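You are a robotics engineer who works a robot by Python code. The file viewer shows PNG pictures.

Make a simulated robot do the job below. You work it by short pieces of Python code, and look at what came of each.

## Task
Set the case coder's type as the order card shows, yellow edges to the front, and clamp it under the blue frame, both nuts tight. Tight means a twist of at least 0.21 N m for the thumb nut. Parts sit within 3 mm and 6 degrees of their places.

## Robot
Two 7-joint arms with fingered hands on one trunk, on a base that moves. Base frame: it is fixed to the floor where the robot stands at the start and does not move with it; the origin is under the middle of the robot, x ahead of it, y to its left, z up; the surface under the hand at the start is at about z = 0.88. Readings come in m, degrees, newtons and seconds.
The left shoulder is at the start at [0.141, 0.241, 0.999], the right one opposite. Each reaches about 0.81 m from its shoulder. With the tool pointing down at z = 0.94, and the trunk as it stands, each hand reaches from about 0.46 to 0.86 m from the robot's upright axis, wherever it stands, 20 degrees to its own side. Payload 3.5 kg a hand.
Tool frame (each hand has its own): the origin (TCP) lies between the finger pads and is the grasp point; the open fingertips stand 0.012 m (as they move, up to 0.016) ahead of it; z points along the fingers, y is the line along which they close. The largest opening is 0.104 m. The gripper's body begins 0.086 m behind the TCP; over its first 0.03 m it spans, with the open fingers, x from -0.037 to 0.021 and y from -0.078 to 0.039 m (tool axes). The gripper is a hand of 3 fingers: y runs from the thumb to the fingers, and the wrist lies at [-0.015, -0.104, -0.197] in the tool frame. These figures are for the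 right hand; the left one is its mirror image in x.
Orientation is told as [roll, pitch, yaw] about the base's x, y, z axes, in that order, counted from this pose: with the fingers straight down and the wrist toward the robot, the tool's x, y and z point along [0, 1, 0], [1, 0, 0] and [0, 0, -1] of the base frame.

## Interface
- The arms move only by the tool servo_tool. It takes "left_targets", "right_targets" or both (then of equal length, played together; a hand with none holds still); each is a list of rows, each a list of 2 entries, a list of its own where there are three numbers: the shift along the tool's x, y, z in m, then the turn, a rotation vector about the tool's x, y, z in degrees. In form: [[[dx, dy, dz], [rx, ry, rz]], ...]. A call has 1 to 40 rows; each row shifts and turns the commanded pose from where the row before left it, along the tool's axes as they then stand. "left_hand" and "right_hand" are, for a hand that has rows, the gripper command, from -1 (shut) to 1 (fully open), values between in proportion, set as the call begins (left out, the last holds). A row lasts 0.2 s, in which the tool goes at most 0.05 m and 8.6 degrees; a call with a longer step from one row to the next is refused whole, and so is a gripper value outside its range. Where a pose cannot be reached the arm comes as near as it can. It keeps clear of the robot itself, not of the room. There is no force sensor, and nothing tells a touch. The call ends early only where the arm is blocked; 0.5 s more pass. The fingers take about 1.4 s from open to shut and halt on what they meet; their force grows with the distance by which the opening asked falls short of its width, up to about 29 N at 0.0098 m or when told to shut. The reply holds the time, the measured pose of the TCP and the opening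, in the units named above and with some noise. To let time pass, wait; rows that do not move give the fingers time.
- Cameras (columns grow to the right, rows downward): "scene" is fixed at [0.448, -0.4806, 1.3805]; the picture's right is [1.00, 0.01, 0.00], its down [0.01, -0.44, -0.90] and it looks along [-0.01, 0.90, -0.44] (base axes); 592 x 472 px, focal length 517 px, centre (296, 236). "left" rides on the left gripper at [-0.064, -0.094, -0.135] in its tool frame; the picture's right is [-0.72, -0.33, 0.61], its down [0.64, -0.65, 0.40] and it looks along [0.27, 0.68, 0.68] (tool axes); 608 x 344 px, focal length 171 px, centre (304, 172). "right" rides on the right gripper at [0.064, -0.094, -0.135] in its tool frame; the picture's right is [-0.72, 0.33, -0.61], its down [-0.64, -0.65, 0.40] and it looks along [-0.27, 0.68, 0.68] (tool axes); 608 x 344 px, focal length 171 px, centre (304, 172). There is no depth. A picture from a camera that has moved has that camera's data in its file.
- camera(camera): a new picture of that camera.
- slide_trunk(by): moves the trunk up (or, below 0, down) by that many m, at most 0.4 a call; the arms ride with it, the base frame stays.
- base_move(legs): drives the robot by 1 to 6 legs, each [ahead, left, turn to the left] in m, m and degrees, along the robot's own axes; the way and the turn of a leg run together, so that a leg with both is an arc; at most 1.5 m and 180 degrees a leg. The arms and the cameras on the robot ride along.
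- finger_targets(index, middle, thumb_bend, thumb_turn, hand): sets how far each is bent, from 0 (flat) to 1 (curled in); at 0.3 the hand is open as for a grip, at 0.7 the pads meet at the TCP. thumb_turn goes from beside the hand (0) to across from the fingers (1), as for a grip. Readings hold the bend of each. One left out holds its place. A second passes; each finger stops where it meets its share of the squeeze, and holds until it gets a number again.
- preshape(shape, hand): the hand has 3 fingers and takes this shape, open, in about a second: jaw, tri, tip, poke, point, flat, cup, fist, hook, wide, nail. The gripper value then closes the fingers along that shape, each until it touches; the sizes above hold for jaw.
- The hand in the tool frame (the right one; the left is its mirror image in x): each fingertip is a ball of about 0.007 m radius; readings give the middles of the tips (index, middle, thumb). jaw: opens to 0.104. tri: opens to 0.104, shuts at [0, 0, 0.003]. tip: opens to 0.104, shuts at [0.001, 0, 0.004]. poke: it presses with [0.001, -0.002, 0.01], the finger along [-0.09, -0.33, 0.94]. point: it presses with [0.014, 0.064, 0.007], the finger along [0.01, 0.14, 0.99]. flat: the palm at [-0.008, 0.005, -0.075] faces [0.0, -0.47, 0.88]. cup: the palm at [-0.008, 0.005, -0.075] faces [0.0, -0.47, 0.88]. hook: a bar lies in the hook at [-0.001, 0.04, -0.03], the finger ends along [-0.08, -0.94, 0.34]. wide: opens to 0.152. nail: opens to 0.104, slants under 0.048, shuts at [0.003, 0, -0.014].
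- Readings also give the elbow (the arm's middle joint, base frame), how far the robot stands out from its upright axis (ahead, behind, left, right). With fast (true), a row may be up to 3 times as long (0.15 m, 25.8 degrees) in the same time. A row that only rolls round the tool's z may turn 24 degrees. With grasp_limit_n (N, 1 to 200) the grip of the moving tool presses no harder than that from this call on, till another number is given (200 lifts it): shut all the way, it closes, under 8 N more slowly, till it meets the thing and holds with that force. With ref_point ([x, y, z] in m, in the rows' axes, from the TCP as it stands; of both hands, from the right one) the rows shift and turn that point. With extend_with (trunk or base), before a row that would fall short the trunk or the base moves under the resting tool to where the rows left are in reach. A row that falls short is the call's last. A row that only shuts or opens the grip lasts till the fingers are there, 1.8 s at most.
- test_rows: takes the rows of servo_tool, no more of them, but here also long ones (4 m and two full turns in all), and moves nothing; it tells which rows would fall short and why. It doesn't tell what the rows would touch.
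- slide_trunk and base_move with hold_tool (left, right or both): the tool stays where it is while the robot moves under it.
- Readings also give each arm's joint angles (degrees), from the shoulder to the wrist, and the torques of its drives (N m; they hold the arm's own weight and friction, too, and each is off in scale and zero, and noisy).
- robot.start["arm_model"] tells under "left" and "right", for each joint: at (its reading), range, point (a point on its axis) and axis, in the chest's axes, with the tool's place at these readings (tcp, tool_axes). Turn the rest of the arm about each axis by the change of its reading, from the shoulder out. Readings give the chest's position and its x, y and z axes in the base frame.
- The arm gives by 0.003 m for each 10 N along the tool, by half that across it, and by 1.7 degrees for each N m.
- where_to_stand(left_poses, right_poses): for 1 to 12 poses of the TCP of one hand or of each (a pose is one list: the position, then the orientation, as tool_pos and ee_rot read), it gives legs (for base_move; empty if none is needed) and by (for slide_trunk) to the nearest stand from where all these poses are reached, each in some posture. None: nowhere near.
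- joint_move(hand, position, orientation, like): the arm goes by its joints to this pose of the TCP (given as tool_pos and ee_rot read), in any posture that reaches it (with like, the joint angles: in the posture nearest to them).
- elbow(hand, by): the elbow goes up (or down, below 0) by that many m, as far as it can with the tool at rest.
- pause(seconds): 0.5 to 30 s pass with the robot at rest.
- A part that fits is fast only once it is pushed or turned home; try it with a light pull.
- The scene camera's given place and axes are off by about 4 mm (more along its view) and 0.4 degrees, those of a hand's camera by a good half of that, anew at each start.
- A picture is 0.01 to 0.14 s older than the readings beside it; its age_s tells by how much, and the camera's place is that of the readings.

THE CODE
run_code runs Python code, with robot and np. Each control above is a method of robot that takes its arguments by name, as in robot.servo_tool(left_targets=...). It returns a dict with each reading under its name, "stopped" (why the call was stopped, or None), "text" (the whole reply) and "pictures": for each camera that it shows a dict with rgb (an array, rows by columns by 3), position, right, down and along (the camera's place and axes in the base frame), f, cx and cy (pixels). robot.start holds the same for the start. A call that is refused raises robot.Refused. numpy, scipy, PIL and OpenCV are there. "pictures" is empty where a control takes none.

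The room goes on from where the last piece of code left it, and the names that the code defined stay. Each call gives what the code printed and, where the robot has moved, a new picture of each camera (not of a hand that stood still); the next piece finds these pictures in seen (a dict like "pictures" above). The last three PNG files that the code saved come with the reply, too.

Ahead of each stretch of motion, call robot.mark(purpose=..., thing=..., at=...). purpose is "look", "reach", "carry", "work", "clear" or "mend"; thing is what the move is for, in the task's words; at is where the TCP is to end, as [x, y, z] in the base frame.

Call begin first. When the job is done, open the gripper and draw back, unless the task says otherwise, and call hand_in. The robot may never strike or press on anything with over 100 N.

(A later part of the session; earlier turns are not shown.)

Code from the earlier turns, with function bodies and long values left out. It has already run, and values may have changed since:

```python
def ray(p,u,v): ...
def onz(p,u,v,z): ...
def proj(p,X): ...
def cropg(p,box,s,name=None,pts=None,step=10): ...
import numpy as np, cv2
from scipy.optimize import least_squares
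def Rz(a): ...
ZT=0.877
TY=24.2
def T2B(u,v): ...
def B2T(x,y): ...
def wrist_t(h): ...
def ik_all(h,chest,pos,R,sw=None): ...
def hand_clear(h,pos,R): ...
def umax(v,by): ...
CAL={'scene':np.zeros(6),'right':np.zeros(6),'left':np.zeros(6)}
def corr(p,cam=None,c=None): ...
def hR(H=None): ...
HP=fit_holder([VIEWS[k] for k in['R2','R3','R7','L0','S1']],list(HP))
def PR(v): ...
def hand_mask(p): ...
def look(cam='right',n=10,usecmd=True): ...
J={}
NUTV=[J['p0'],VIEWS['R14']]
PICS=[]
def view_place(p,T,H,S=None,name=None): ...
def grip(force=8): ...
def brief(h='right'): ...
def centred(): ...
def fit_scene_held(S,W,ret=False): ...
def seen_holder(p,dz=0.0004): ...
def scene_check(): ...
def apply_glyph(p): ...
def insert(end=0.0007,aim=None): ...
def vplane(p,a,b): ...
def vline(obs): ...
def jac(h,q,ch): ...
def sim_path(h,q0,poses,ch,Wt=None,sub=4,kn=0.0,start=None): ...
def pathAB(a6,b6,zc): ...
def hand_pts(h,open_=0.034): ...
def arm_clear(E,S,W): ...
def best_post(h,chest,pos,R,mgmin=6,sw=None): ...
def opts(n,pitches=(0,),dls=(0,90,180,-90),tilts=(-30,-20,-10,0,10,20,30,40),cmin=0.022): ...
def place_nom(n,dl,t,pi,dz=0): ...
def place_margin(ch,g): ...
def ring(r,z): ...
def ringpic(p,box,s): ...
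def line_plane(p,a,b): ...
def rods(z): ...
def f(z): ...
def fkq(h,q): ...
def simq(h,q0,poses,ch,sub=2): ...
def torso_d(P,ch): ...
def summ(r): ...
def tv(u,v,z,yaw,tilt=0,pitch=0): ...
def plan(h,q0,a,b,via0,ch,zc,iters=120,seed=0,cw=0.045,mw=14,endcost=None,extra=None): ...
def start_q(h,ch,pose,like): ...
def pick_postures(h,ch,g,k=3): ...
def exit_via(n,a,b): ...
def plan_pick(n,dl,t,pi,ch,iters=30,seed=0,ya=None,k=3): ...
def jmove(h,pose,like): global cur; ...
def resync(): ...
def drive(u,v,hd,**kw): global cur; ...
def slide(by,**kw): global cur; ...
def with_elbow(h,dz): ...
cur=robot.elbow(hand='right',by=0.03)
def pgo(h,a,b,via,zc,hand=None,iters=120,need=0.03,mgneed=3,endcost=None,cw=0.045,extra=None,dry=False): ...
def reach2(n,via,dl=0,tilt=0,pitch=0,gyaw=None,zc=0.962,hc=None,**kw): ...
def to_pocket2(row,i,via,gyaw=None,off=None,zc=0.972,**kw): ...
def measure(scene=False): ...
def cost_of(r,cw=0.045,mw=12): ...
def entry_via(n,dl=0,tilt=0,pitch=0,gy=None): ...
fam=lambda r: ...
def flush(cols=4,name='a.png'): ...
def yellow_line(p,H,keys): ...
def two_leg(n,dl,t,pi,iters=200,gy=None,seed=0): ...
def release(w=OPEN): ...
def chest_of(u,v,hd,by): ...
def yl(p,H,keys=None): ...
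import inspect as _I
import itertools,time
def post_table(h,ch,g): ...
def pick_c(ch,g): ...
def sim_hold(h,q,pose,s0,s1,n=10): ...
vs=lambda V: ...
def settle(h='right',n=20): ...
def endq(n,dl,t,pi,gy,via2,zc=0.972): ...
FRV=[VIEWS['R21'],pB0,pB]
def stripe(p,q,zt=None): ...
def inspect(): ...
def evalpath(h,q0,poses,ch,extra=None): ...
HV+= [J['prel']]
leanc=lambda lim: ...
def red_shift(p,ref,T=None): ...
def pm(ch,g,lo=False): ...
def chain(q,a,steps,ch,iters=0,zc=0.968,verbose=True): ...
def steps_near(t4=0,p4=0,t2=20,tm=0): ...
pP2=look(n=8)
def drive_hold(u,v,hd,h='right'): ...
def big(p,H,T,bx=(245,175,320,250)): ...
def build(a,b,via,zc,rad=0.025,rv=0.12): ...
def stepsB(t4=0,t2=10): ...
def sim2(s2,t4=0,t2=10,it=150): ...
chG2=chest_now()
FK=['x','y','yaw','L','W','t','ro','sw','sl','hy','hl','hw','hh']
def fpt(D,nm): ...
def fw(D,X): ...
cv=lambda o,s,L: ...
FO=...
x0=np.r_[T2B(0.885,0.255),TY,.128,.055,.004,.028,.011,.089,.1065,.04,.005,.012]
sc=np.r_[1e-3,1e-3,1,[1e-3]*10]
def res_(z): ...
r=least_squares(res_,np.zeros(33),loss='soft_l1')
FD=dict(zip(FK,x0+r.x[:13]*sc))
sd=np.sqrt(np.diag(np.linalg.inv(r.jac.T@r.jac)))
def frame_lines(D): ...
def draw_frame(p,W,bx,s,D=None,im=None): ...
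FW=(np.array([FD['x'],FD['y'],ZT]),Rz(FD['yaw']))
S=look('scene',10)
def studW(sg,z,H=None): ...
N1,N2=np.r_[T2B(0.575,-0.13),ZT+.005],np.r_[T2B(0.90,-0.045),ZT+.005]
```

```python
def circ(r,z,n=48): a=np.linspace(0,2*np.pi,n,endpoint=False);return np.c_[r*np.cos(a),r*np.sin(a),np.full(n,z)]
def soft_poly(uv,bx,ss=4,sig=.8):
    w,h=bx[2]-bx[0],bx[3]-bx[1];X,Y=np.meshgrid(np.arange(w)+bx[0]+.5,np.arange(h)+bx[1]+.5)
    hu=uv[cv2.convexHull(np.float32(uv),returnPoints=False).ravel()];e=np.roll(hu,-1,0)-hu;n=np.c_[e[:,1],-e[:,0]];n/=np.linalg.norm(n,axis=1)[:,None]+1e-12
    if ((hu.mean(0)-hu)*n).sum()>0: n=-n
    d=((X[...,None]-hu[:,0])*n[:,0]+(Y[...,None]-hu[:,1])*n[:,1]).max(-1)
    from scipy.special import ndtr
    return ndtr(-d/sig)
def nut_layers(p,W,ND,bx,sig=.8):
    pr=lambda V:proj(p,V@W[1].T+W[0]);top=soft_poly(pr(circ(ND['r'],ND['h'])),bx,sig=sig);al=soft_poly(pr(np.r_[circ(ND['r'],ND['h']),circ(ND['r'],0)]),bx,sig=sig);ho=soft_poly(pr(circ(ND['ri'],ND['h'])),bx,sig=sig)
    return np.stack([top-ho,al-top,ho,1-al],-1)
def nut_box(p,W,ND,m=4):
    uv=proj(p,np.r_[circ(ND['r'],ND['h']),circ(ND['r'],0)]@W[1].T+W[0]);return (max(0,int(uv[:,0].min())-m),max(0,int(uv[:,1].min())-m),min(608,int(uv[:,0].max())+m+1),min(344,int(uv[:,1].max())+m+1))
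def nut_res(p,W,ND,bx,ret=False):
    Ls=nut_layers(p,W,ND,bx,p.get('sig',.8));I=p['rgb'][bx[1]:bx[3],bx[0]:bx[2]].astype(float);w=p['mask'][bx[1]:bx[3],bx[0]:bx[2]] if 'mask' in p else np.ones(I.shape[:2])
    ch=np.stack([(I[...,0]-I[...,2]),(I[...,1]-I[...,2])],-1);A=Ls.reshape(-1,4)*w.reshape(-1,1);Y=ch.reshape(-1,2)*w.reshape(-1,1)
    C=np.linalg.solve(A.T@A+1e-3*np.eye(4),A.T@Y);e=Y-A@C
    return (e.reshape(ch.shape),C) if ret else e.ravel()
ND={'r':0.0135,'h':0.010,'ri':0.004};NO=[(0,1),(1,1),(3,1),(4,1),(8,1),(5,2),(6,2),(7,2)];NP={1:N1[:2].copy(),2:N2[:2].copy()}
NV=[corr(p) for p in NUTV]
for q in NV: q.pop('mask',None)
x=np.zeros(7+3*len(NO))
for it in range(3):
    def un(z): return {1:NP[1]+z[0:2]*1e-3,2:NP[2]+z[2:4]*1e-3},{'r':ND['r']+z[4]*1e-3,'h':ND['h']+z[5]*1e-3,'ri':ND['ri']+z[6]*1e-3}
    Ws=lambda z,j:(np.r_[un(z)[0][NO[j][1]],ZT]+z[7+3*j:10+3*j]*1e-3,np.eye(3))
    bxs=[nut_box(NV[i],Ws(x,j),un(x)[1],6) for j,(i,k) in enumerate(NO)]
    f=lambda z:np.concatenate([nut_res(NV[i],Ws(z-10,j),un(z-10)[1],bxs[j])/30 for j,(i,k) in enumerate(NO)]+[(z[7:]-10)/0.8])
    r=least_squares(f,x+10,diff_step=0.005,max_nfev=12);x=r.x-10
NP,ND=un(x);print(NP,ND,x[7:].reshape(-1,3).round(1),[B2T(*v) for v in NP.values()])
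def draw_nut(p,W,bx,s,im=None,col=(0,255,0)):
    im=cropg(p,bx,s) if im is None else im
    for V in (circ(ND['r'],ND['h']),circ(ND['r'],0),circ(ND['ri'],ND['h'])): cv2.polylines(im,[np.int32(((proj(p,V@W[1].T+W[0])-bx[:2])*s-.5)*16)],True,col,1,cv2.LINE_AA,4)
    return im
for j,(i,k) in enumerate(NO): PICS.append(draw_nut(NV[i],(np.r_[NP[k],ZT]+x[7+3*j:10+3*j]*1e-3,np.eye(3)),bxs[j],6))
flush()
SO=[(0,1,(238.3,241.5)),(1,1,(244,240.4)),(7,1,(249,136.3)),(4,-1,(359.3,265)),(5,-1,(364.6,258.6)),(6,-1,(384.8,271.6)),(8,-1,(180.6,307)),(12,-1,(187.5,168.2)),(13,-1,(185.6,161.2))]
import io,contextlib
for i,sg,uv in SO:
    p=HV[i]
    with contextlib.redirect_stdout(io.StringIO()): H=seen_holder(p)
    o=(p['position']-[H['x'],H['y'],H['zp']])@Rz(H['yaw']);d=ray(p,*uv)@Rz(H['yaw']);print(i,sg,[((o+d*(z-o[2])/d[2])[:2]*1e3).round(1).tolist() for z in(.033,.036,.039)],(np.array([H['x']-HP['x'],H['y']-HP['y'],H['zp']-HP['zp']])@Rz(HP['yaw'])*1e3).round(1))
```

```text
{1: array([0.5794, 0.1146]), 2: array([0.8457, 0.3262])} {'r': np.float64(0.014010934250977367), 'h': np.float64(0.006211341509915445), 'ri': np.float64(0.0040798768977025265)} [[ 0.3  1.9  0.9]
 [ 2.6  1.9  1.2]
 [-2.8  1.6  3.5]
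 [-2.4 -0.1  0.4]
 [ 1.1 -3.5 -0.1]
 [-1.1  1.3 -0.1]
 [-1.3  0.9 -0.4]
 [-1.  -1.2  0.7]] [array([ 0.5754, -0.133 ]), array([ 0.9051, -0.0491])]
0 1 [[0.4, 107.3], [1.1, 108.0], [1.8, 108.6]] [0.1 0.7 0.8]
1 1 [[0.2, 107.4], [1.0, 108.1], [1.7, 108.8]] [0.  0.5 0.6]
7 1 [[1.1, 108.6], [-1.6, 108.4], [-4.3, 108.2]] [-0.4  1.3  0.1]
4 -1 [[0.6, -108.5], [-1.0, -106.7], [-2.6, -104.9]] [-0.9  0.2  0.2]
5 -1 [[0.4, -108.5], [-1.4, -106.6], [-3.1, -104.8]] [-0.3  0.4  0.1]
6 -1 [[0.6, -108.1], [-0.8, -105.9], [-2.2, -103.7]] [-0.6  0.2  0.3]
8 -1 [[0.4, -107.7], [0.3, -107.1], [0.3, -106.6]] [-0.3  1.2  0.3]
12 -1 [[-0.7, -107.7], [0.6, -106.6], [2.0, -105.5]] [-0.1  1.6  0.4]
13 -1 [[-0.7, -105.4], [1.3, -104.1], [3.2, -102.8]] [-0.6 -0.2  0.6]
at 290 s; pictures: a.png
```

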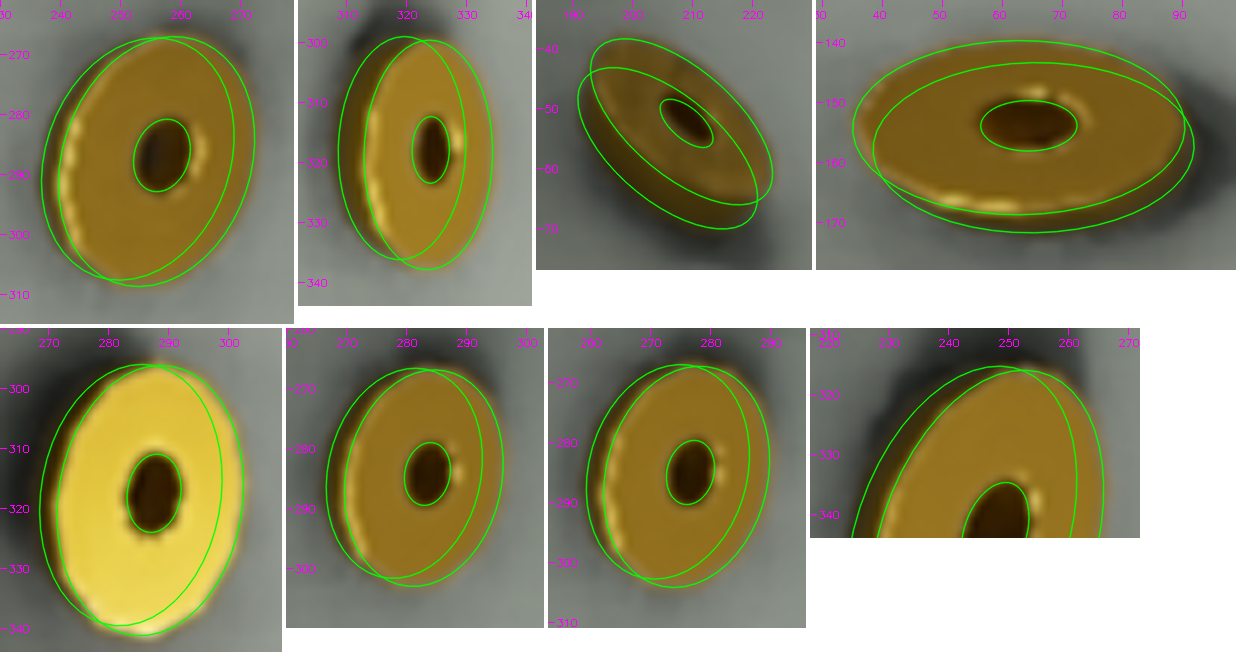

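```python
S=look('scene',20)
NV.append(S);NO2=NO+[(len(NV)-1,1),(len(NV)-1,2)];x=np.r_[np.zeros(7),4,np.zeros(3*len(NO2))]
for it in range(3):
    def un(z): return {1:NP[1]+z[0:2]*1e-3,2:NP[2]+z[2:4]*1e-3},{'r':ND['r']+z[4]*1e-3,'h':ND['h']+z[5]*1e-3,'ri':ND['ri']+z[6]*1e-3}
    Ws=lambda z,j:(np.r_[un(z)[0][NO2[j][1]],ZT+z[7]*1e-3]+z[8+3*j:11+3*j]*1e-3,np.eye(3))
    bxs=[nut_box(NV[i],Ws(x,j),un(x)[1],6) for j,(i,k) in enumerate(NO2)]
    f=lambda z:np.concatenate([nut_res(NV[i],Ws(z-10,j),un(z-10)[1],bxs[j])/30 for j,(i,k) in enumerate(NO2)]+[(z[8:]-10)/0.8])
    r=least_squares(f,x+10,diff_step=0.005,max_nfev=12);x=r.x-10
print(un(x),x[7],x[8:].reshape(-1,3).round(1));NPf,NDf=un(x)
br=lambda p,g:{**p,'rgb':np.uint8(np.clip(255*(p['rgb']/255.)**g,0,255))}
PICS.append(cropg(br(S,.7),(378,350,410,380),14));PICS.append(cropg(br(S,.7),(506,275,538,303),14));PICS.append(cropg(br(NV[3],.55),(185,32,230,80),9));PICS.append(cropg(br(NV[1],.55),(298,288,342,344),8));PICS.append(cropg(br(NV[8],.55),(315,95,345,122),14));PICS.append(cropg(br(pP2,.6),(405,290,440,330),10));flush()
```

```text
({1: array([0.5793, 0.1144]), 2: array([0.8407, 0.3246])}, {'r': np.float64(0.013557750454974923), 'h': np.float64(0.006043779368677353), 'ri': np.float64(0.003953140651023974)}) 6.654074170643238 [[-0.6 -0.  -0.4]
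 [-0.6 -0.1 -1.1]
 [ 0.7  1.2 -0.1]
 [ 1.  -0.8 -0.1]
 [-0.6 -1.2 -1.3]
 [ 0.8  0.9 -0.5]
 [ 0.9  0.4 -0.8]
 [ 0.4  0.3  0.4]
 [ 0.   0.   0. ]
 [ 0.6 -0.6 -0.5]]
at 290 s; pictures: a.png
```

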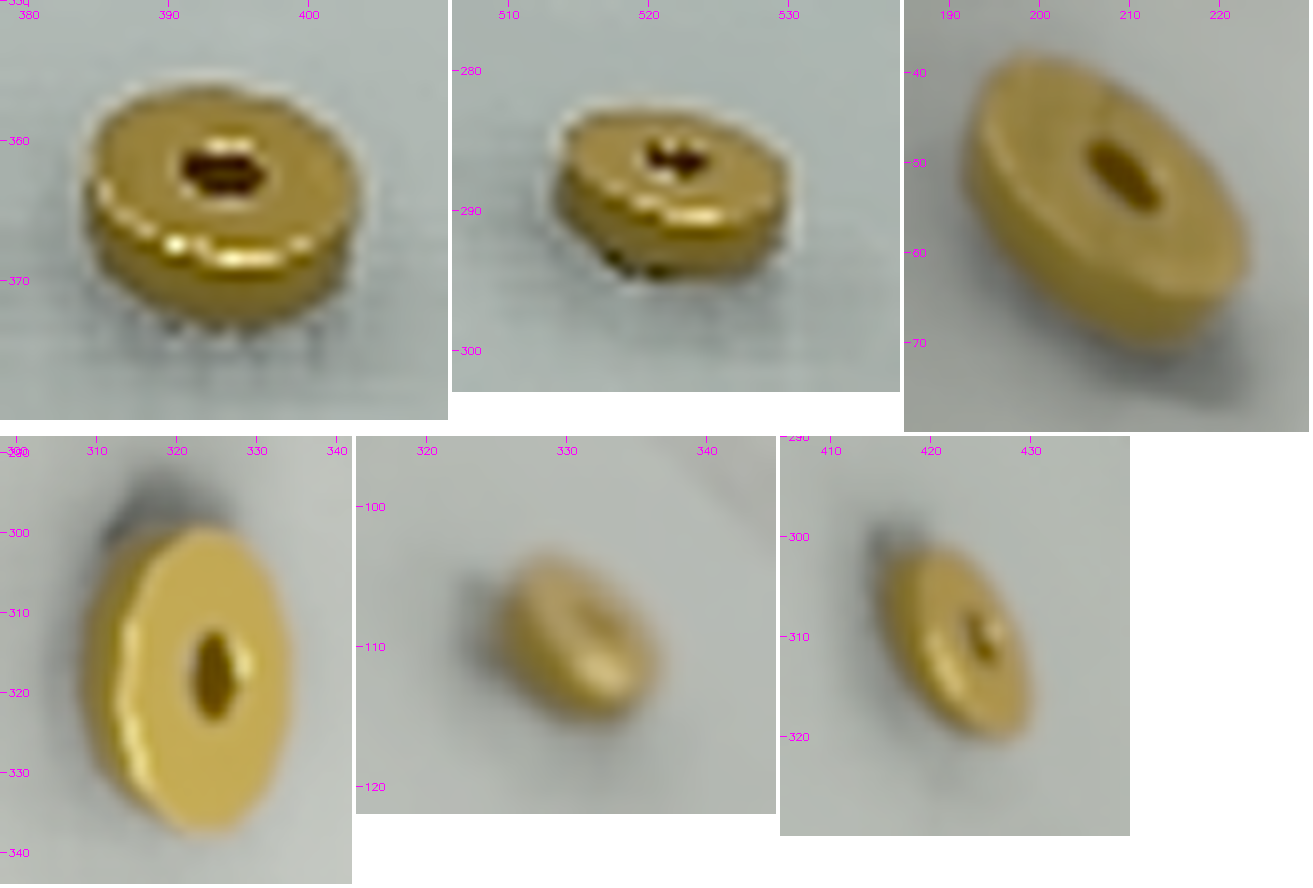

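```python
NP=NPf;ND=dict(r=0.0136,h=0.0065,ri=0.004);NZ=0.0060   # disc underside over the hub's foot
print([B2T(*v) for v in NP.values()])
x,y,th=cur['robot x, y, heading'];sG2=(*B2T(x,y),th-TY,0.1)
for yw in (15,30,45,60,75,90):
    g=PR(np.r_[NP[2],0.8955,yw,0,0]);qs=pick_postures('right',chG2,g)
    print(yw,round(pick_c(chG2,g)),round(hand_clear('right',*g)*1e3),[q.round().astype(int).tolist() for q in qs])
def pickL(ch,g,h='left'):
    r=ik_all(h,ch,*g,np.radians(np.arange(0,360,6.)))
    if r is None: return -99,None
    Q,E,S,W,mg=r;c=arm_clear(E,S,W);ok=(Q[:,1]<100)&(Q[:,5]<0)&(mg>8)&(Q[:,3]>15)
    if not ok.any(): return -99,None
    i=np.argmax(np.where(ok,c,-9));return round(c[i]*1e3),Q[i].round().astype(int).tolist()
print(robot.start['arm_model']['left']['range'])
for t in (0,-10,-20,10):
    g=PR(np.r_[FD['x'],FD['y'],0.90,FD['yaw']-TY-90,t,0]);print('tilt',t,'hand',round(hand_clear('left',*g)*1e3),round(hand_clear('left',g[0]+[0,0,.04],g[1])*1e3))
    L=[]
    for by in (0.1,):
      for u in (0.06,0.105):
        for v in (0.2,0.25,0.3,0.35,0.4,0.45,0.5):
            if np.hypot(u-.36,v-.76)<.325: continue
            for hd in (-20,-30,-40,-50,-60):
                c,q=pickL(chest_of(u,v,hd,by),g);L.append((c,u,v,hd,by,q))
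    for l in sorted(L,key=lambda l:-l[0])[:6]: print('   ',l)
```

```text
[array([ 0.5752, -0.1331]), array([ 0.8999, -0.0486])]
15 31 38 [[69, 44, -6, 53, 34, -77, -5], [88, 61, -65, 53, 71, -59, 10], [122, 58, -130, 53, 106, -41, 10]]
30 49 49 [[75, 46, -9, 43, 45, -75, -24], [92, 59, -68, 43, 87, -59, -16], [118, 57, -128, 43, 127, -44, -22]]
45 44 59 [[91, 39, 12, 18, 26, -76, -55], [93, 46, -37, 18, 72, -70, -50], [108, 34, 128, 18, -97, -66, -69]]
60 -99 69 []
75 -99 70 []
90 -99 48 []
[[-66.0, 170.0], [-23.0, 147.0], [-147.0, 147.0], [2.0, 144.0], [-164.0, 164.0], [-115.0, 115.0], [-172.0, 172.0]]
tilt 0 hand 63 61
    (27, 0.105, 0.45, -60, 0.1, [85, 69, -60, 49, 107, -74, -56])
    (27, 0.105, 0.5, -60, 0.1, [92, 60, -66, 40, 105, -73, -56])
    (20, 0.105, 0.4, -60, 0.1, [75, 76, -50, 54, 108, -75, -58])
    (16, 0.105, 0.4, -50, 0.1, [91, 58, -65, 44, 106, -76, -59])
    (14, 0.105, 0.45, -50, 0.1, [97, 48, -76, 33, 111, -73, -61])
    (10, 0.105, 0.35, -50, 0.1, [87, 65, -62, 49, 108, -77, -61])
tilt -10 hand 29 29
    (-10, 0.105, 0.4, -60, 0.1, [99, 66, -85, 29, 126, -84, -67])
    (-19, 0.105, 0.35, -60, 0.1, [98, 74, -84, 34, 126, -86, -69])
    (-33, 0.105, 0.25, -60, 0.1, [122, 58, 127, 29, -111, -97, -106])
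    (-33, 0.105, 0.3, -60, 0.1, [116, 49, 116, 34, -93, -99, -105])
    (-35, 0.105, 0.3, -50, 0.1, [111, 42, 135, 20, -104, -94, -94])
    (-36, 0.105, 0.25, -50, 0.1, [112, 48, 139, 18, -110, -96, -97])
tilt -20 hand -3 -3
    (-99, 0.06, 0.2, -20, 0.1, None)
    (-99, 0.06, 0.2, -30, 0.1, None)
    (-99, 0.06, 0.2, -40, 0.1, None)
    (-99, 0.06, 0.2, -50, 0.1, None)
    (-99, 0.06, 0.2, -60, 0.1, None)
    (-99, 0.06, 0.25, -20, 0.1, None)
tilt 10 hand 45 47
    (32, 0.105, 0.5, -60, 0.1, [76, 66, -47, 60, 90, -67, -48])
    (29, 0.105, 0.45, -60, 0.1, [58, 70, -24, 66, 88, -72, -50])
    (26, 0.105, 0.45, -50, 0.1, [84, 55, -53, 56, 90, -68, -51])
    (25, 0.105, 0.5, -50, 0.1, [92, 47, -65, 46, 94, -65, -52])
    (23, 0.105, 0.4, -50, 0.1, [77, 63, -48, 63, 92, -70, -53])
    (23, 0.105, 0.4, -60, 0.1, [39, 74, -6, 70, 90, -73, -53])
at 290 s; pictures: none, as the robot has not moved
```

```python
L=[]
for t in (0,5,10):
  for pi in (0,-4,-8):
    g=PR(np.r_[FD['x'],FD['y'],0.90,FD['yaw']-TY-90,t,pi]);g2=(g[0]+[0,0,.03],g[1]);hc=round(min(hand_clear('left',*g),hand_clear('left',*g2))*1e3);LL=[]
    for by in (0.1,0.05,0.0):
      u={0.1:0.105,0.05:0.095,0.0:0.085}[by]
      for v in (0.4,0.45,0.5,0.55):
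            for hd in (-45,-55,-65,-75,-85):
                ch=chest_of(u,v,hd,by);c,q=pickL(ch,g);LL.append((c,u,v,hd,by,q))
    print(t,pi,'hand',hc,[max([l for l in LL if l[4]==by],key=lambda l:l[0]) for by in (0.1,0.0)])
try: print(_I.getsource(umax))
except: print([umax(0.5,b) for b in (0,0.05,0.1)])
```

```text
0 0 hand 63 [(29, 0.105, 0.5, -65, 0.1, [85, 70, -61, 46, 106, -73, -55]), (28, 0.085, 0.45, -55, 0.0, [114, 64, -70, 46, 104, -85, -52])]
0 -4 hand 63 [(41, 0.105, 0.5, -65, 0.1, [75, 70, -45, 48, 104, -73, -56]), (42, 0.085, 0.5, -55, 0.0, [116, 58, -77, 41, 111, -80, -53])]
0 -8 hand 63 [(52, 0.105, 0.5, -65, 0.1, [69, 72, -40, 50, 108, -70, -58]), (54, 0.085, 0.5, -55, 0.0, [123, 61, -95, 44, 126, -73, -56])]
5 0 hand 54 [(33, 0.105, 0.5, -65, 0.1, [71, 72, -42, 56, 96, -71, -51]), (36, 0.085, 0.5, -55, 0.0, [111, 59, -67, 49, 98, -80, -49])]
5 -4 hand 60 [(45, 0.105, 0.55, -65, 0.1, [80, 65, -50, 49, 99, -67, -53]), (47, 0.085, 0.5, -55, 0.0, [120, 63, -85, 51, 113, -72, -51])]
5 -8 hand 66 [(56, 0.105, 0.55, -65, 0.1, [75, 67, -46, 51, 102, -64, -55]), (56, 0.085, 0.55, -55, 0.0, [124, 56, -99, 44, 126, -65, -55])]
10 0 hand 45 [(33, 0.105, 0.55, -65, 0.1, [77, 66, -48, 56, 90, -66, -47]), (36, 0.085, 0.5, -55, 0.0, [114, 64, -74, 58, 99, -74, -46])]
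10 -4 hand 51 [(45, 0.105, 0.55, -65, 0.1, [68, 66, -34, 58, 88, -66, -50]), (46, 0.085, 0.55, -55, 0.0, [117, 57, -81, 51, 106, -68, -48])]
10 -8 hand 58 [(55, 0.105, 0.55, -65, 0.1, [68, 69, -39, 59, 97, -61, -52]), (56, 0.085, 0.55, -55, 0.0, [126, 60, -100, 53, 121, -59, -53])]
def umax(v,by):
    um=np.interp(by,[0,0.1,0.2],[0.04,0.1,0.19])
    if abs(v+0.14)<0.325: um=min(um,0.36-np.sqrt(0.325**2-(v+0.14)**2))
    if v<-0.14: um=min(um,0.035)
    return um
at 290 s; pictures: none, as the robot has not moved
```

```python
def sil(uvs,base):
    c=T2B(*base[:2])
    for uv in uvs:
        d=ray(S,*uv);o=S['position'];s=((c-o[:2])@d[:2])/(d[:2]@d[:2]);X=o+s*d;v=X[:2]-c;print(uv,'z %.3f r %.3f dir rel heading %.0f'%(X[2],np.linalg.norm(v),np.degrees(np.arctan2(v[1],v[0]))-TY-base[2]))
sil([(191,300),(194,340),(195,380),(191,415),(180,437),(165,460)],(0.101,0.055,43.5))
sil([(148,320),(149,380),(149,420),(140,440)],(0.044,0.09,32.8))
sil([(50,360),(57,420),(58,450)],(-0.054,0.129,18.3))
```

```text
(191, 300) z 0.978 r 0.225 dir rel heading -54
(194, 340) z 0.908 r 0.224 dir rel heading -53
(195, 380) z 0.832 r 0.219 dir rel heading -53
(191, 415) z 0.760 r 0.206 dir rel heading -52
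(180, 437) z 0.712 r 0.185 dir rel heading -50
(165, 460) z 0.661 r 0.156 dir rel heading -47
(148, 320) z 0.924 r 0.222 dir rel heading -37
(149, 380) z 0.809 r 0.210 dir rel heading -36
(149, 420) z 0.723 r 0.199 dir rel heading -36
(140, 440) z 0.680 r 0.180 dir rel heading -34
(50, 360) z 0.841 r 0.168 dir rel heading -11
(57, 420) z 0.717 r 0.156 dir rel heading -10
(58, 450) z 0.651 r 0.145 dir rel heading -9
at 290 s; pictures: none, as the robot has not moved
```

```python
print([(onz(S,*uv,ZT)@Rz(TY)).round(3) for uv in [(220,470),(182,357),(150,262)]])
p=look(n=8);L=look('left',8)
def draw3(p,im,s,P,col,bx=(0,0)):
    P=np.array(P);ok=(P-p['position'])@p['along']>0.02;uv=(proj(p,P[ok])-bx[:2])*s;cv2.polylines(im,[np.int32(uv*16)],False,col,1,cv2.LINE_AA,4)
def T3(u,v,z): return np.r_[T2B(u,v),z]
im=cropg(p,(100,0,420,200),4,step=20);draw3(p,im,4,[T3(0.30,v,ZT) for v in np.linspace(-.196,.8,60)],(255,0,0),(100,0));PICS.append(im)
flush()
im=cropg(S,(0,100,300,472),3,step=20);draw3(S,im,3,[T3(0.30,v,ZT) for v in np.linspace(-.196,.8,60)],(255,0,0),(0,100));PICS.append(im);flush(name='b.png')
print(cur['stands out'],cur['robot x, y, heading'])
```

```text
[array([ 0.297, -0.201,  0.883]), array([0.301, 0.018, 0.883]), array([0.307, 0.343, 0.883])]
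[0.624, 0.24, 0.569, 0.344] [0.0037, 0.1007, 57.0]
at 290 s; pictures: a.png, b.png
```

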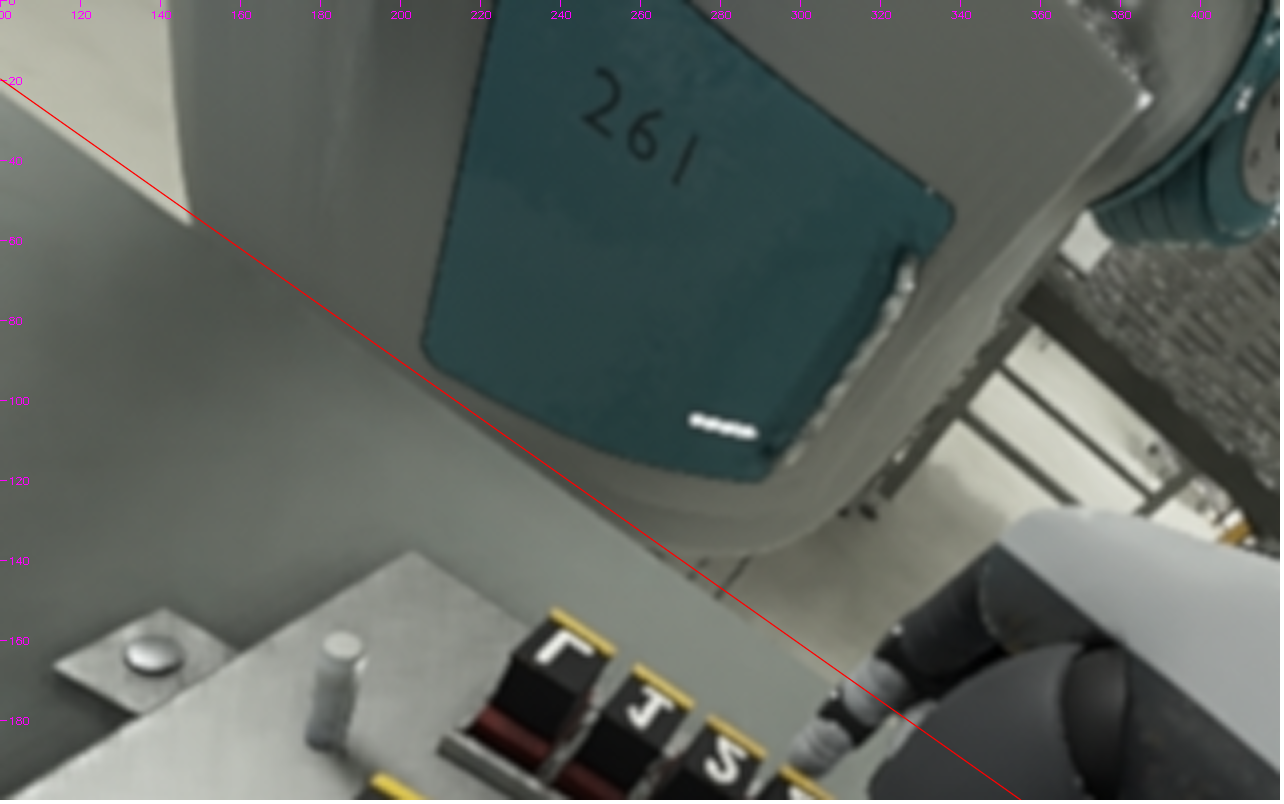

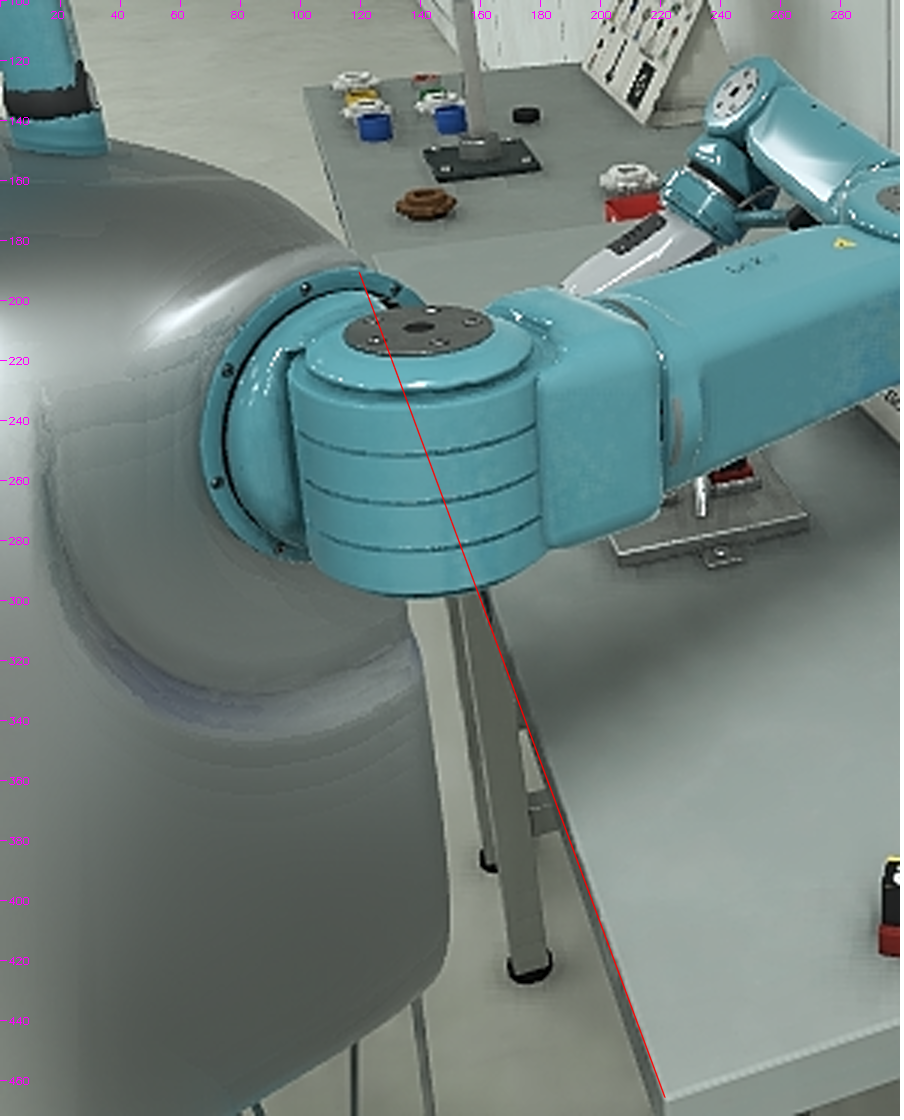

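```python
def hsup(hd,by):
    th=np.radians(abs(hd));bow=np.radians(np.interp(by,[-0.1,0,0.05,0.1,0.2,0.3,0.4],[28,19.86,16.2,12.7,7.3,3.6,1.29]));off=(0.362-(1.0065+by-0.90))*np.sin(bow)
    return (0.083+off)*np.cos(th)+0.146*np.sin(th)+0.038
print([round(hsup(h,0.1),3) for h in (10,36,53,65,80,90)])
def ulim(hd,by,gap=0.018): return 0.135 if by>=0.36 else 0.30-gap-hsup(hd,by)
for t in (0,5,10,15):
    g=PR(np.r_[FD['x'],FD['y'],0.90,FD['yaw']-TY-90,t,0]);g2=(g[0]+[0,0,.03],g[1]);hc=round(min(hand_clear('left',*g),hand_clear('left',*g2))*1e3);print('tilt',t,'hand',hc)
    for by in (0.0,0.1,0.2,0.38):
      LL=[]
      for v in (0.35,0.4,0.45,0.5,0.55,0.6):
            for hd in (-45,-55,-65,-75,-82,-90):
                u=ulim(hd,by)
                if np.hypot(u-.36,v-.76)<.32: continue
                ch=chest_of(u,v,hd,by);c,q=pickL(ch,g);LL.append((c,round(u,3),v,hd,by,q))
      print('   ',sorted(LL,key=lambda l:-l[0])[:2])
```

```text
[np.float64(0.179), np.float64(0.219), np.float64(0.225), np.float64(0.22), np.float64(0.202), np.float64(0.184)]
tilt 0 hand 63
    [(-15, np.float64(0.098), 0.55, -90, 0.0, [98, 100, -49, 34, 100, -92, -64]), (-23, np.float64(0.076), 0.55, -82, 0.0, [150, 81, -106, 22, 105, -90, -67])]
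    [(-3, np.float64(0.098), 0.55, -90, 0.1, [-41, 80, 70, 37, 107, -79, -65]), (-9, np.float64(0.083), 0.5, -82, 0.1, [5, 84, 25, 36, 107, -80, -67])]
    [(-23, np.float64(0.098), 0.5, -90, 0.2, [-25, 78, 29, 29, 125, -68, -79]), (-30, np.float64(0.098), 0.45, -90, 0.2, [-47, 73, 51, 34, 125, -70, -81])]
    [(-99, 0.135, 0.35, -45, 0.38, None), (-99, 0.135, 0.35, -55, 0.38, None)]
tilt 5 hand 54
    [(3, np.float64(0.076), 0.55, -82, 0.0, [55, 93, -11, 41, 103, -85, -60]), (3, np.float64(0.076), 0.6, -82, 0.0, [147, 82, -108, 32, 106, -81, -61])]
    [(9, np.float64(0.098), 0.55, -90, 0.1, [-39, 74, 74, 49, 98, -76, -61]), (8, np.float64(0.083), 0.55, -82, 0.1, [25, 83, 5, 42, 102, -73, -62])]
    [(-5, np.float64(0.098), 0.55, -90, 0.2, [-14, 75, 29, 37, 109, -63, -70]), (-8, np.float64(0.098), 0.5, -90, 0.2, [-36, 70, 51, 44, 109, -64, -72])]
    [(-15, 0.135, 0.35, -82, 0.38, [21, 68, -112, 19, -132, -57, -122]), (-99, 0.135, 0.35, -45, 0.38, None)]
tilt 10 hand 45
    [(15, np.float64(0.076), 0.6, -82, 0.0, [142, 88, -97, 46, 97, -79, -55]), (12, np.float64(0.076), 0.55, -82, 0.0, [-48, 85, 98, 52, 94, -83, -57])]
    [(14, np.float64(0.083), 0.55, -82, 0.1, [1, 79, 34, 53, 93, -71, -57]), (13, np.float64(0.098), 0.55, -90, 0.1, [-50, 71, 79, 58, 99, -69, -58])]
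    [(3, np.float64(0.098), 0.55, -90, 0.2, [-23, 70, 43, 49, 98, -59, -65]), (0, np.float64(0.087), 0.55, -82, 0.2, [25, 73, -6, 40, 99, -59, -67])]
    [(-4, 0.135, 0.35, -82, 0.38, [33, 75, -124, 38, -122, -48, -138]), (-5, 0.135, 0.4, -82, 0.38, [43, 73, -129, 37, -127, -43, -133])]
tilt 15 hand 37
    [(18, np.float64(0.076), 0.6, -82, 0.0, [-48, 88, 92, 56, 93, -75, -52]), (15, np.float64(0.059), 0.55, -75, 0.0, [74, 84, -23, 55, 89, -79, -54])]
    [(15, np.float64(0.083), 0.55, -82, 0.1, [-22, 78, 51, 61, 93, -64, -55]), (14, np.float64(0.073), 0.55, -75, 0.1, [48, 79, -18, 55, 92, -64, -55])]
    [(5, np.float64(0.098), 0.55, -90, 0.2, [-30, 67, 49, 58, 92, -55, -61]), (4, np.float64(0.087), 0.55, -82, 0.2, [9, 72, 9, 51, 92, -54, -62])]
    [(-7, 0.135, 0.35, -82, 0.38, [43, 78, -133, 48, -112, -42, -152]), (-7, 0.135, 0.4, -82, 0.38, [52, 75, -138, 47, -115, -37, -148])]
at 290 s; pictures: none, as the robot has not moved
```

```python
for p,bx,s in [(pP2,(0,0,200,150),4),(HV[0],(320,60,480,300),4),(HV[1],(320,60,480,300),4)]:
    im=cropg(br(p,.7),bx,s,step=20);draw3(p,im,s,[T3(0.301,v,ZT) for v in np.linspace(-.196,.8,100)],(255,0,0),bx);PICS.append(im)
flush()
```

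```text
at 290 s; pictures: a.png
```

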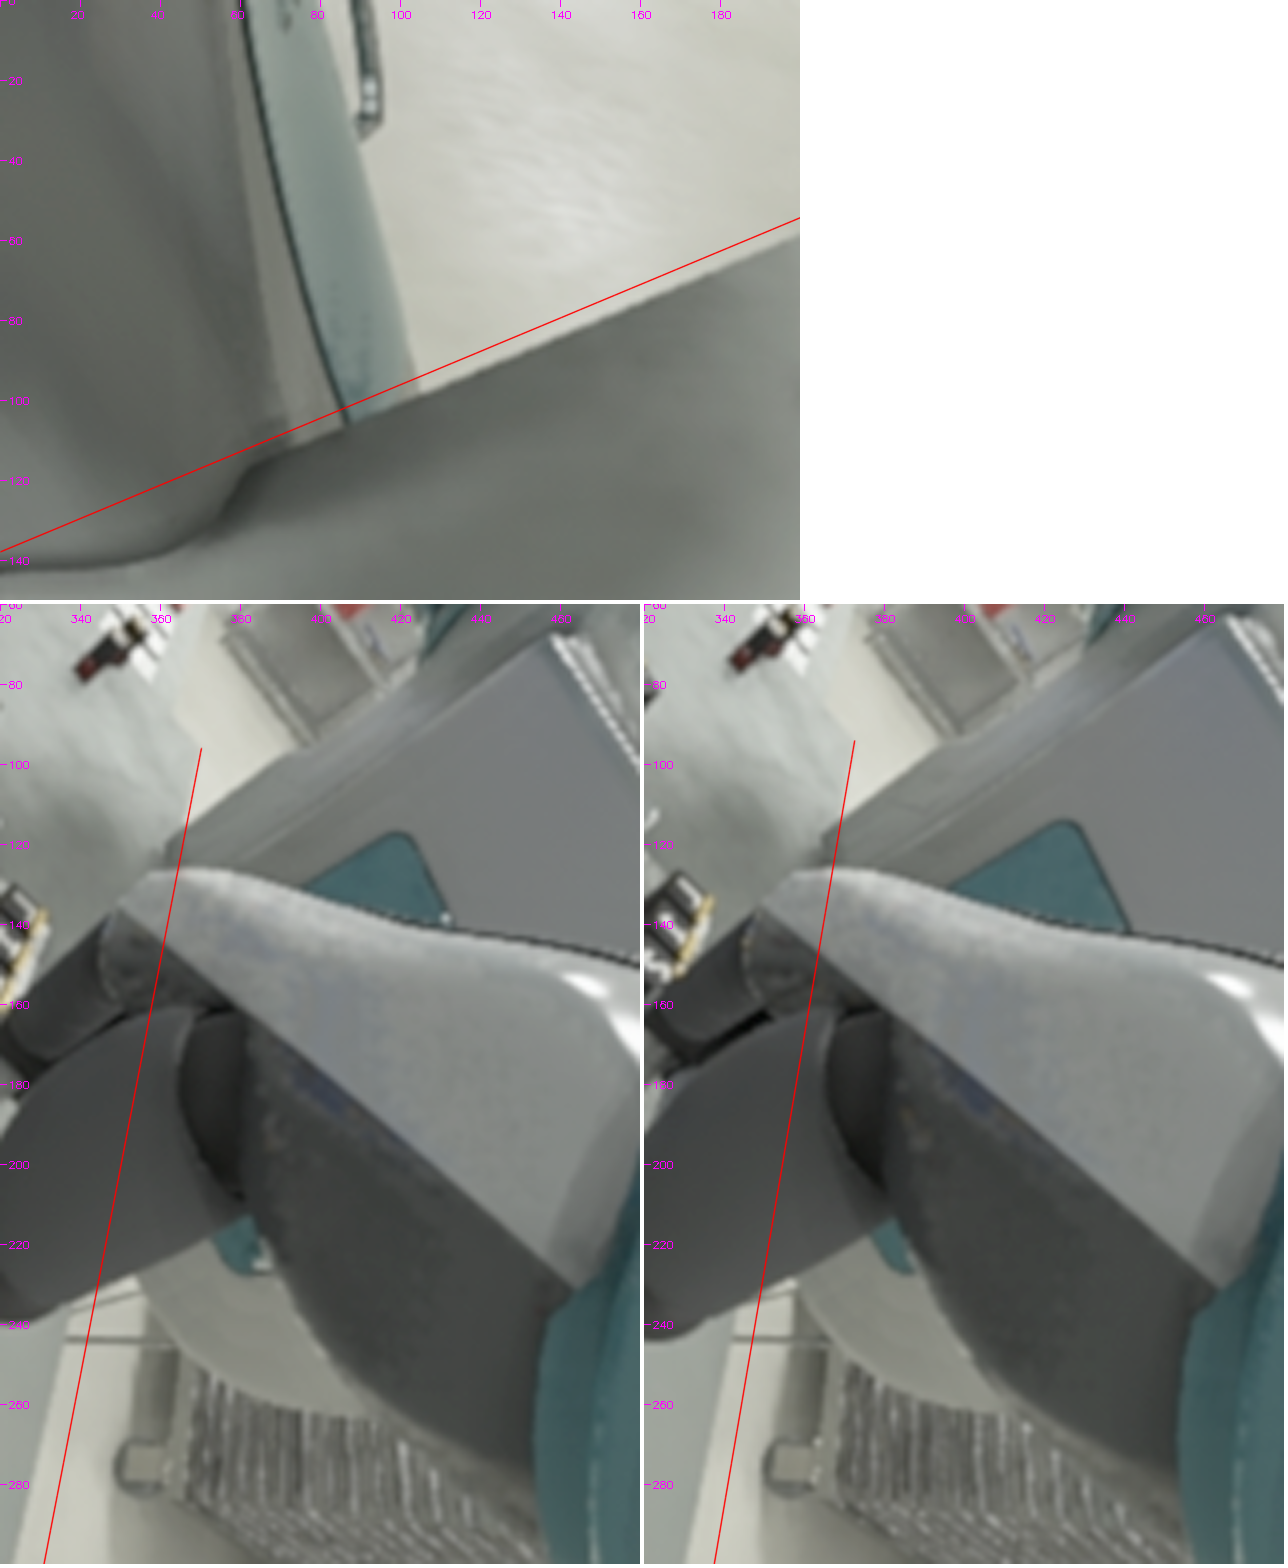

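```python
fy=FD['yaw']-TY;RFm=Rz(FD['yaw']);holeL=fw(FD,[0,FD['hy'],FD['t']])
THUMB=np.array([0.0,-0.057,0.003])
def drag_pose(d,t,pi,dz=0):
    R=PR([0,0,0,fy-90,t,pi])[1];return holeL+RFm@[0,d,0.0055+dz]-R@THUMB,R
def pinch_pose(d,t,dz=0):
    R=PR([0,0,0,fy-90,t,0])[1];return fw(FD,[0,d,FD['t']+0.008+dz])-R@[0,0,0.005],R
g=drag_pose(0,10,-10);print('wrist',((g[0]+g[1]@wrist_t('left'))@Rz(TY)).round(3),'index z over plate',(g[0]+g[1]@[0,.055,.003])[2]-ZT-FD['t'])
for t in (5,10,15,20):
  for pi in (-10,-15):
    LL=[]
    for by in (0.1,):
      for v in (0.35,0.4,0.45,0.5,0.55):
            for hd in (-45,-55,-65,-75,-82):
                u=ulim(hd,by,0.018);ch=chest_of(u,v,hd,by)
                c1,q1=pickL(ch,drag_pose(0,t,pi));c2,q2=pickL(ch,pinch_pose(0.10,t));LL.append((min(c1,c2),c1,c2,round(u,3),v,hd,by,q1,q2))
    print(t,pi,round(hand_clear('left',*drag_pose(0,t,pi))*1e3),round(hand_clear('left',*pinch_pose(.1,t))*1e3))
    for l in sorted(LL,key=lambda l:-l[0])[:3]: print('    ',l)
```

```text
wrist [0.868 0.446 1.081] index z over plate 0.024653128026237387
5 -10 78 79
     (76, 76, 84, np.float64(0.073), 0.55, -75, 0.1, [25, 84, -1, 44, 119, -68, -70], [9, 83, 20, 46, 104, -76, -66])
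     (75, 75, 84, np.float64(0.083), 0.55, -82, 0.1, [-47, 77, 70, 49, 120, -69, -71], [-46, 75, 76, 51, 105, -77, -66])
     (70, 70, 82, np.float64(0.062), 0.55, -65, 0.1, [89, 67, -64, 31, 119, -69, -73], [90, 71, -65, 35, 109, -74, -68])
5 -15 77 79
     (82, 82, 82, np.float64(0.062), 0.55, -65, 0.1, [78, 67, -43, 33, 112, -71, -74], [90, 71, -65, 35, 109, -74, -68])
     (82, 82, 84, np.float64(0.073), 0.55, -75, 0.1, [8, 83, 15, 45, 125, -67, -74], [9, 83, 20, 46, 104, -76, -66])
     (82, 82, 84, np.float64(0.083), 0.55, -82, 0.1, [-48, 75, 71, 49, 126, -68, -75], [-46, 75, 76, 51, 105, -77, -66])
10 -10 87 90
     (79, 79, 86, np.float64(0.073), 0.55, -75, 0.1, [-10, 82, 33, 54, 116, -62, -68], [-30, 82, 54, 56, 106, -68, -64])
     (78, 78, 86, np.float64(0.062), 0.55, -65, 0.1, [79, 73, -55, 45, 114, -62, -69], [79, 76, -54, 48, 104, -68, -64])
     (77, 77, 83, np.float64(0.083), 0.55, -82, 0.1, [-51, 73, 74, 58, 117, -63, -69], [-49, 71, 79, 60, 102, -72, -64])
10 -15 90 90
     (86, 92, 86, np.float64(0.062), 0.55, -65, 0.1, [80, 75, -62, 45, 127, -59, -75], [79, 76, -54, 48, 104, -68, -64])
     (86, 92, 86, np.float64(0.073), 0.55, -75, 0.1, [-31, 83, 48, 54, 128, -59, -75], [-30, 82, 54, 56, 106, -68, -64])
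     (83, 84, 83, np.float64(0.083), 0.55, -82, 0.1, [-51, 71, 74, 58, 123, -62, -74], [-49, 71, 79, 60, 102, -72, -64])
15 -10 82 82
     (77, 77, 83, np.float64(0.062), 0.55, -65, 0.1, [68, 76, -44, 54, 110, -57, -67], [64, 79, -40, 58, 100, -63, -60])
     (77, 77, 82, np.float64(0.073), 0.55, -75, 0.1, [-26, 79, 49, 62, 112, -57, -67], [-40, 78, 64, 65, 102, -63, -61])
     (75, 75, 77, np.float64(0.083), 0.55, -82, 0.1, [-53, 70, 76, 66, 113, -58, -68], [-51, 67, 80, 68, 99, -67, -62])
15 -15 83 82
     (83, 91, 83, np.float64(0.062), 0.55, -65, 0.1, [69, 79, -51, 55, 123, -53, -74], [64, 79, -40, 58, 100, -63, -60])
     (82, 90, 82, np.float64(0.073), 0.55, -75, 0.1, [-43, 79, 60, 62, 125, -53, -74], [-40, 78, 64, 65, 102, -63, -61])
     (81, 88, 81, np.float64(0.057), 0.55, -55, 0.1, [90, 59, -71, 42, 122, -55, -76], [89, 60, -64, 46, 99, -63, -62])
20 -10 73 72
     (73, 73, 76, np.float64(0.062), 0.55, -65, 0.1, [55, 77, -32, 62, 105, -52, -64], [46, 80, -23, 65, 95, -58, -57])
     (72, 72, 76, np.float64(0.073), 0.55, -75, 0.1, [-34, 77, 56, 69, 107, -53, -65], [-45, 75, 67, 72, 97, -59, -59])
     (71, 71, 76, np.float64(0.057), 0.55, -55, 0.1, [84, 60, -60, 51, 104, -53, -67], [84, 64, -59, 55, 93, -59, -58])
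20 -15 76 72
     (76, 87, 76, np.float64(0.057), 0.55, -55, 0.1, [86, 63, -68, 51, 117, -49, -74], [84, 64, -59, 55, 93, -59, -58])
     (76, 88, 76, np.float64(0.062), 0.55, -65, 0.1, [54, 81, -37, 62, 119, -48, -72], [46, 80, -23, 65, 95, -58, -57])
     (76, 86, 76, np.float64(0.073), 0.55, -75, 0.1, [-48, 77, 64, 69, 121, -48, -74], [-45, 75, 67, 72, 97, -59, -59])
at 290 s; pictures: none, as the robot has not moved
```

```python
HP['sy']=0.1078;HP['sh']=0.034
def stud(sg,z): R,t=hR(HP);return np.array([0.0002,sg*HP['sy'],z])@R.T+t
def pmh(h,ch,g,cmin=0.03):
    r=ik_all(h,ch,*g,np.radians(np.arange(0,360,10.)))
    if r is None: return -50,None
    Q,E,S,W,mg=r;c=arm_clear(E,S,W);ok=(Q[:,1]<110)&(Q[:,5]<0)&(c>cmin)&(Q[:,3]>15)&(torso_d(E,ch)>0.07)&(torso_d(W[None],ch)>0.06)
    if not ok.any(): return -50,None
    i=np.argmax(np.where(ok,mg,-99));return mg[i],Q[i]
YW=np.arange(-90,331,15)
def yrange(ch,sg):
    m=np.array([pmh('right',ch,PR(np.r_[stud(sg,0.93),y,0,0]))[0] for y in YW]);
    # contiguous in q7 too
    return m
print([ (y,round(hand_clear('right',*PR(np.r_[stud(1,0.924),y,0,0]))*1e3)) for y in (0,90,180,270)])
gpl=PR(np.r_[HP['x'],HP['y'],0.925,HP['yaw']-TY-90,10,0]);L=[];t0=time.time()
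def span(ch,sg,y0=120):
    g=PR(np.r_[stud(sg,0.93),y0,0,0]);m,q0=pmh('right',ch,g)
    if q0 is None: return (0,0),None
    best=((0,0),None);r=ik_all('right',ch,*g,np.radians(np.arange(0,360,15.)));Q,E,S,W,mg=r;c=arm_clear(E,S,W)
    for q0 in Q[(mg>8)&(Q[:,1]<110)&(Q[:,5]<0)&(c>0.04)&(torso_d(E,ch)>0.07)]:
        lim=[]
        for s in(-1,1):
            ys=y0+s*np.arange(12,200,12);o,S_=simq('right',q0,[PR(np.r_[stud(sg,0.93),y,0,0]) for y in ys],ch,sub=1)
            m=np.minimum(o[:,:7]-RG[:,0],RG[:,1]-o[:,:7]).min(1);bad=(m<4)|(o[:,-1]>.002)|(o[:,3]<18)|(o[:,9]<0.99)|(torso_d(o[:,10:13],ch)<0.06)|(torso_d(o[:,7:10],ch)<0.07);k=np.argmax(bad) if bad.any() else len(ys);lim.append(ys[k-1] if k else y0)
        if lim[1]-lim[0]>best[0][1]-best[0][0]: best=(tuple(lim),q0)
    return best
RG=np.array(robot.start['arm_model']['right']['range'])
for by in (0.1,0.25):
  for u in (-0.05,0.0,0.05):
    for v in (0.15,0.25,0.35,0.45):
        for hd in (-10,5,20,35):
            if u>ulim(hd,by,0.02): continue
            ch=chest_of(u,v,hd,by);ml=pmh('left',ch,gpl)[0];s1=span(ch,1)[0];s2=span(ch,-1)[0];n1=max(pmh('right',ch,PR(np.r_[NP[1],0.8955,y,0,0]))[0] for y in (0,45,90))
            L.append((min(s1[1]-s1[0],s2[1]-s2[0]),(u,v,hd,by),[int(x) for x in s1],[int(x) for x in s2],round(ml),round(n1)))
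print(time.time()-t0)
for by in (0.1,0.25):
    for l in sorted([l for l in L if l[1][3]==by],key=lambda l:-l[0])[:14]: print(l)
```

```text
[(0, 133), (90, 156), (180, 116), (270, 157)]
25.37774896621704
(np.int64(228), (-0.05, 0.45, 5, 0.1), [-60, 168], [-60, 168], 22, 51)
(np.int64(216), (-0.05, 0.25, 20, 0.1), [-48, 168], [-36, 192], 32, 49)
(np.int64(216), (-0.05, 0.35, 5, 0.1), [-60, 168], [-48, 168], 40, 61)
(np.int64(216), (0.0, 0.45, -10, 0.1), [-60, 168], [-60, 156], 33, 54)
(np.int64(204), (-0.05, 0.45, -10, 0.1), [-60, 144], [-72, 144], 44, 23)
(np.int64(192), (0.0, 0.35, 20, 0.1), [-60, 216], [72, 264], 22, 41)
(np.int64(192), (0.05, 0.25, 20, 0.1), [-60, 204], [96, 288], 33, 29)
(np.int64(180), (-0.05, 0.25, 35, 0.1), [-72, 204], [72, 252], 6, 38)
(np.int64(180), (0.0, 0.25, 20, 0.1), [-48, 192], [84, 264], 38, 43)
(np.int64(180), (0.0, 0.25, 35, 0.1), [-48, 216], [96, 276], 16, 29)
(np.int64(180), (0.05, 0.15, 35, 0.1), [-60, 204], [120, 300], 36, 18)
(np.int64(180), (0.05, 0.35, 5, 0.1), [-48, 204], [72, 252], 26, 46)
(np.int64(180), (0.05, 0.45, -10, 0.1), [-48, 192], [24, 204], 24, 61)
(np.int64(168), (0.0, 0.15, 35, 0.1), [-72, 192], [108, 276], 28, 28)
(np.int64(264), (-0.05, 0.45, 20, 0.25), [-24, 240], [-72, 216], -50, 30)
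(np.int64(252), (0.0, 0.45, 5, 0.25), [-24, 228], [-72, 216], 22, 41)
(np.int64(228), (0.0, 0.35, 20, 0.25), [-12, 240], [24, 252], 19, 55)
(np.int64(228), (0.0, 0.45, 20, 0.25), [-24, 252], [12, 240], 0, 53)
(np.int64(228), (0.05, 0.15, 35, 0.25), [-48, 180], [60, 288], 31, 34)
(np.int64(228), (0.05, 0.45, 5, 0.25), [-12, 252], [12, 240], 25, 60)
(np.int64(216), (-0.05, 0.25, 35, 0.25), [-24, 192], [-60, 252], -50, 48)
(np.int64(216), (-0.05, 0.35, 20, 0.25), [-36, 180], [-60, 228], 9, 67)
(np.int64(216), (-0.05, 0.35, 35, 0.25), [-36, 252], [24, 240], -50, 48)
(np.int64(216), (0.0, 0.25, 35, 0.25), [0, 240], [60, 276], 10, 40)
(np.int64(216), (0.0, 0.35, 35, 0.25), [-12, 264], [60, 276], -5, 43)
(np.int64(216), (0.05, 0.25, 35, 0.25), [0, 264], [84, 300], 20, 33)
(np.int64(216), (0.05, 0.35, 20, 0.25), [0, 264], [60, 276], 24, 47)
(np.int64(216), (0.05, 0.45, 20, 0.25), [0, 276], [48, 264], 6, 50)
at 290 s; pictures: none, as the robot has not moved
```

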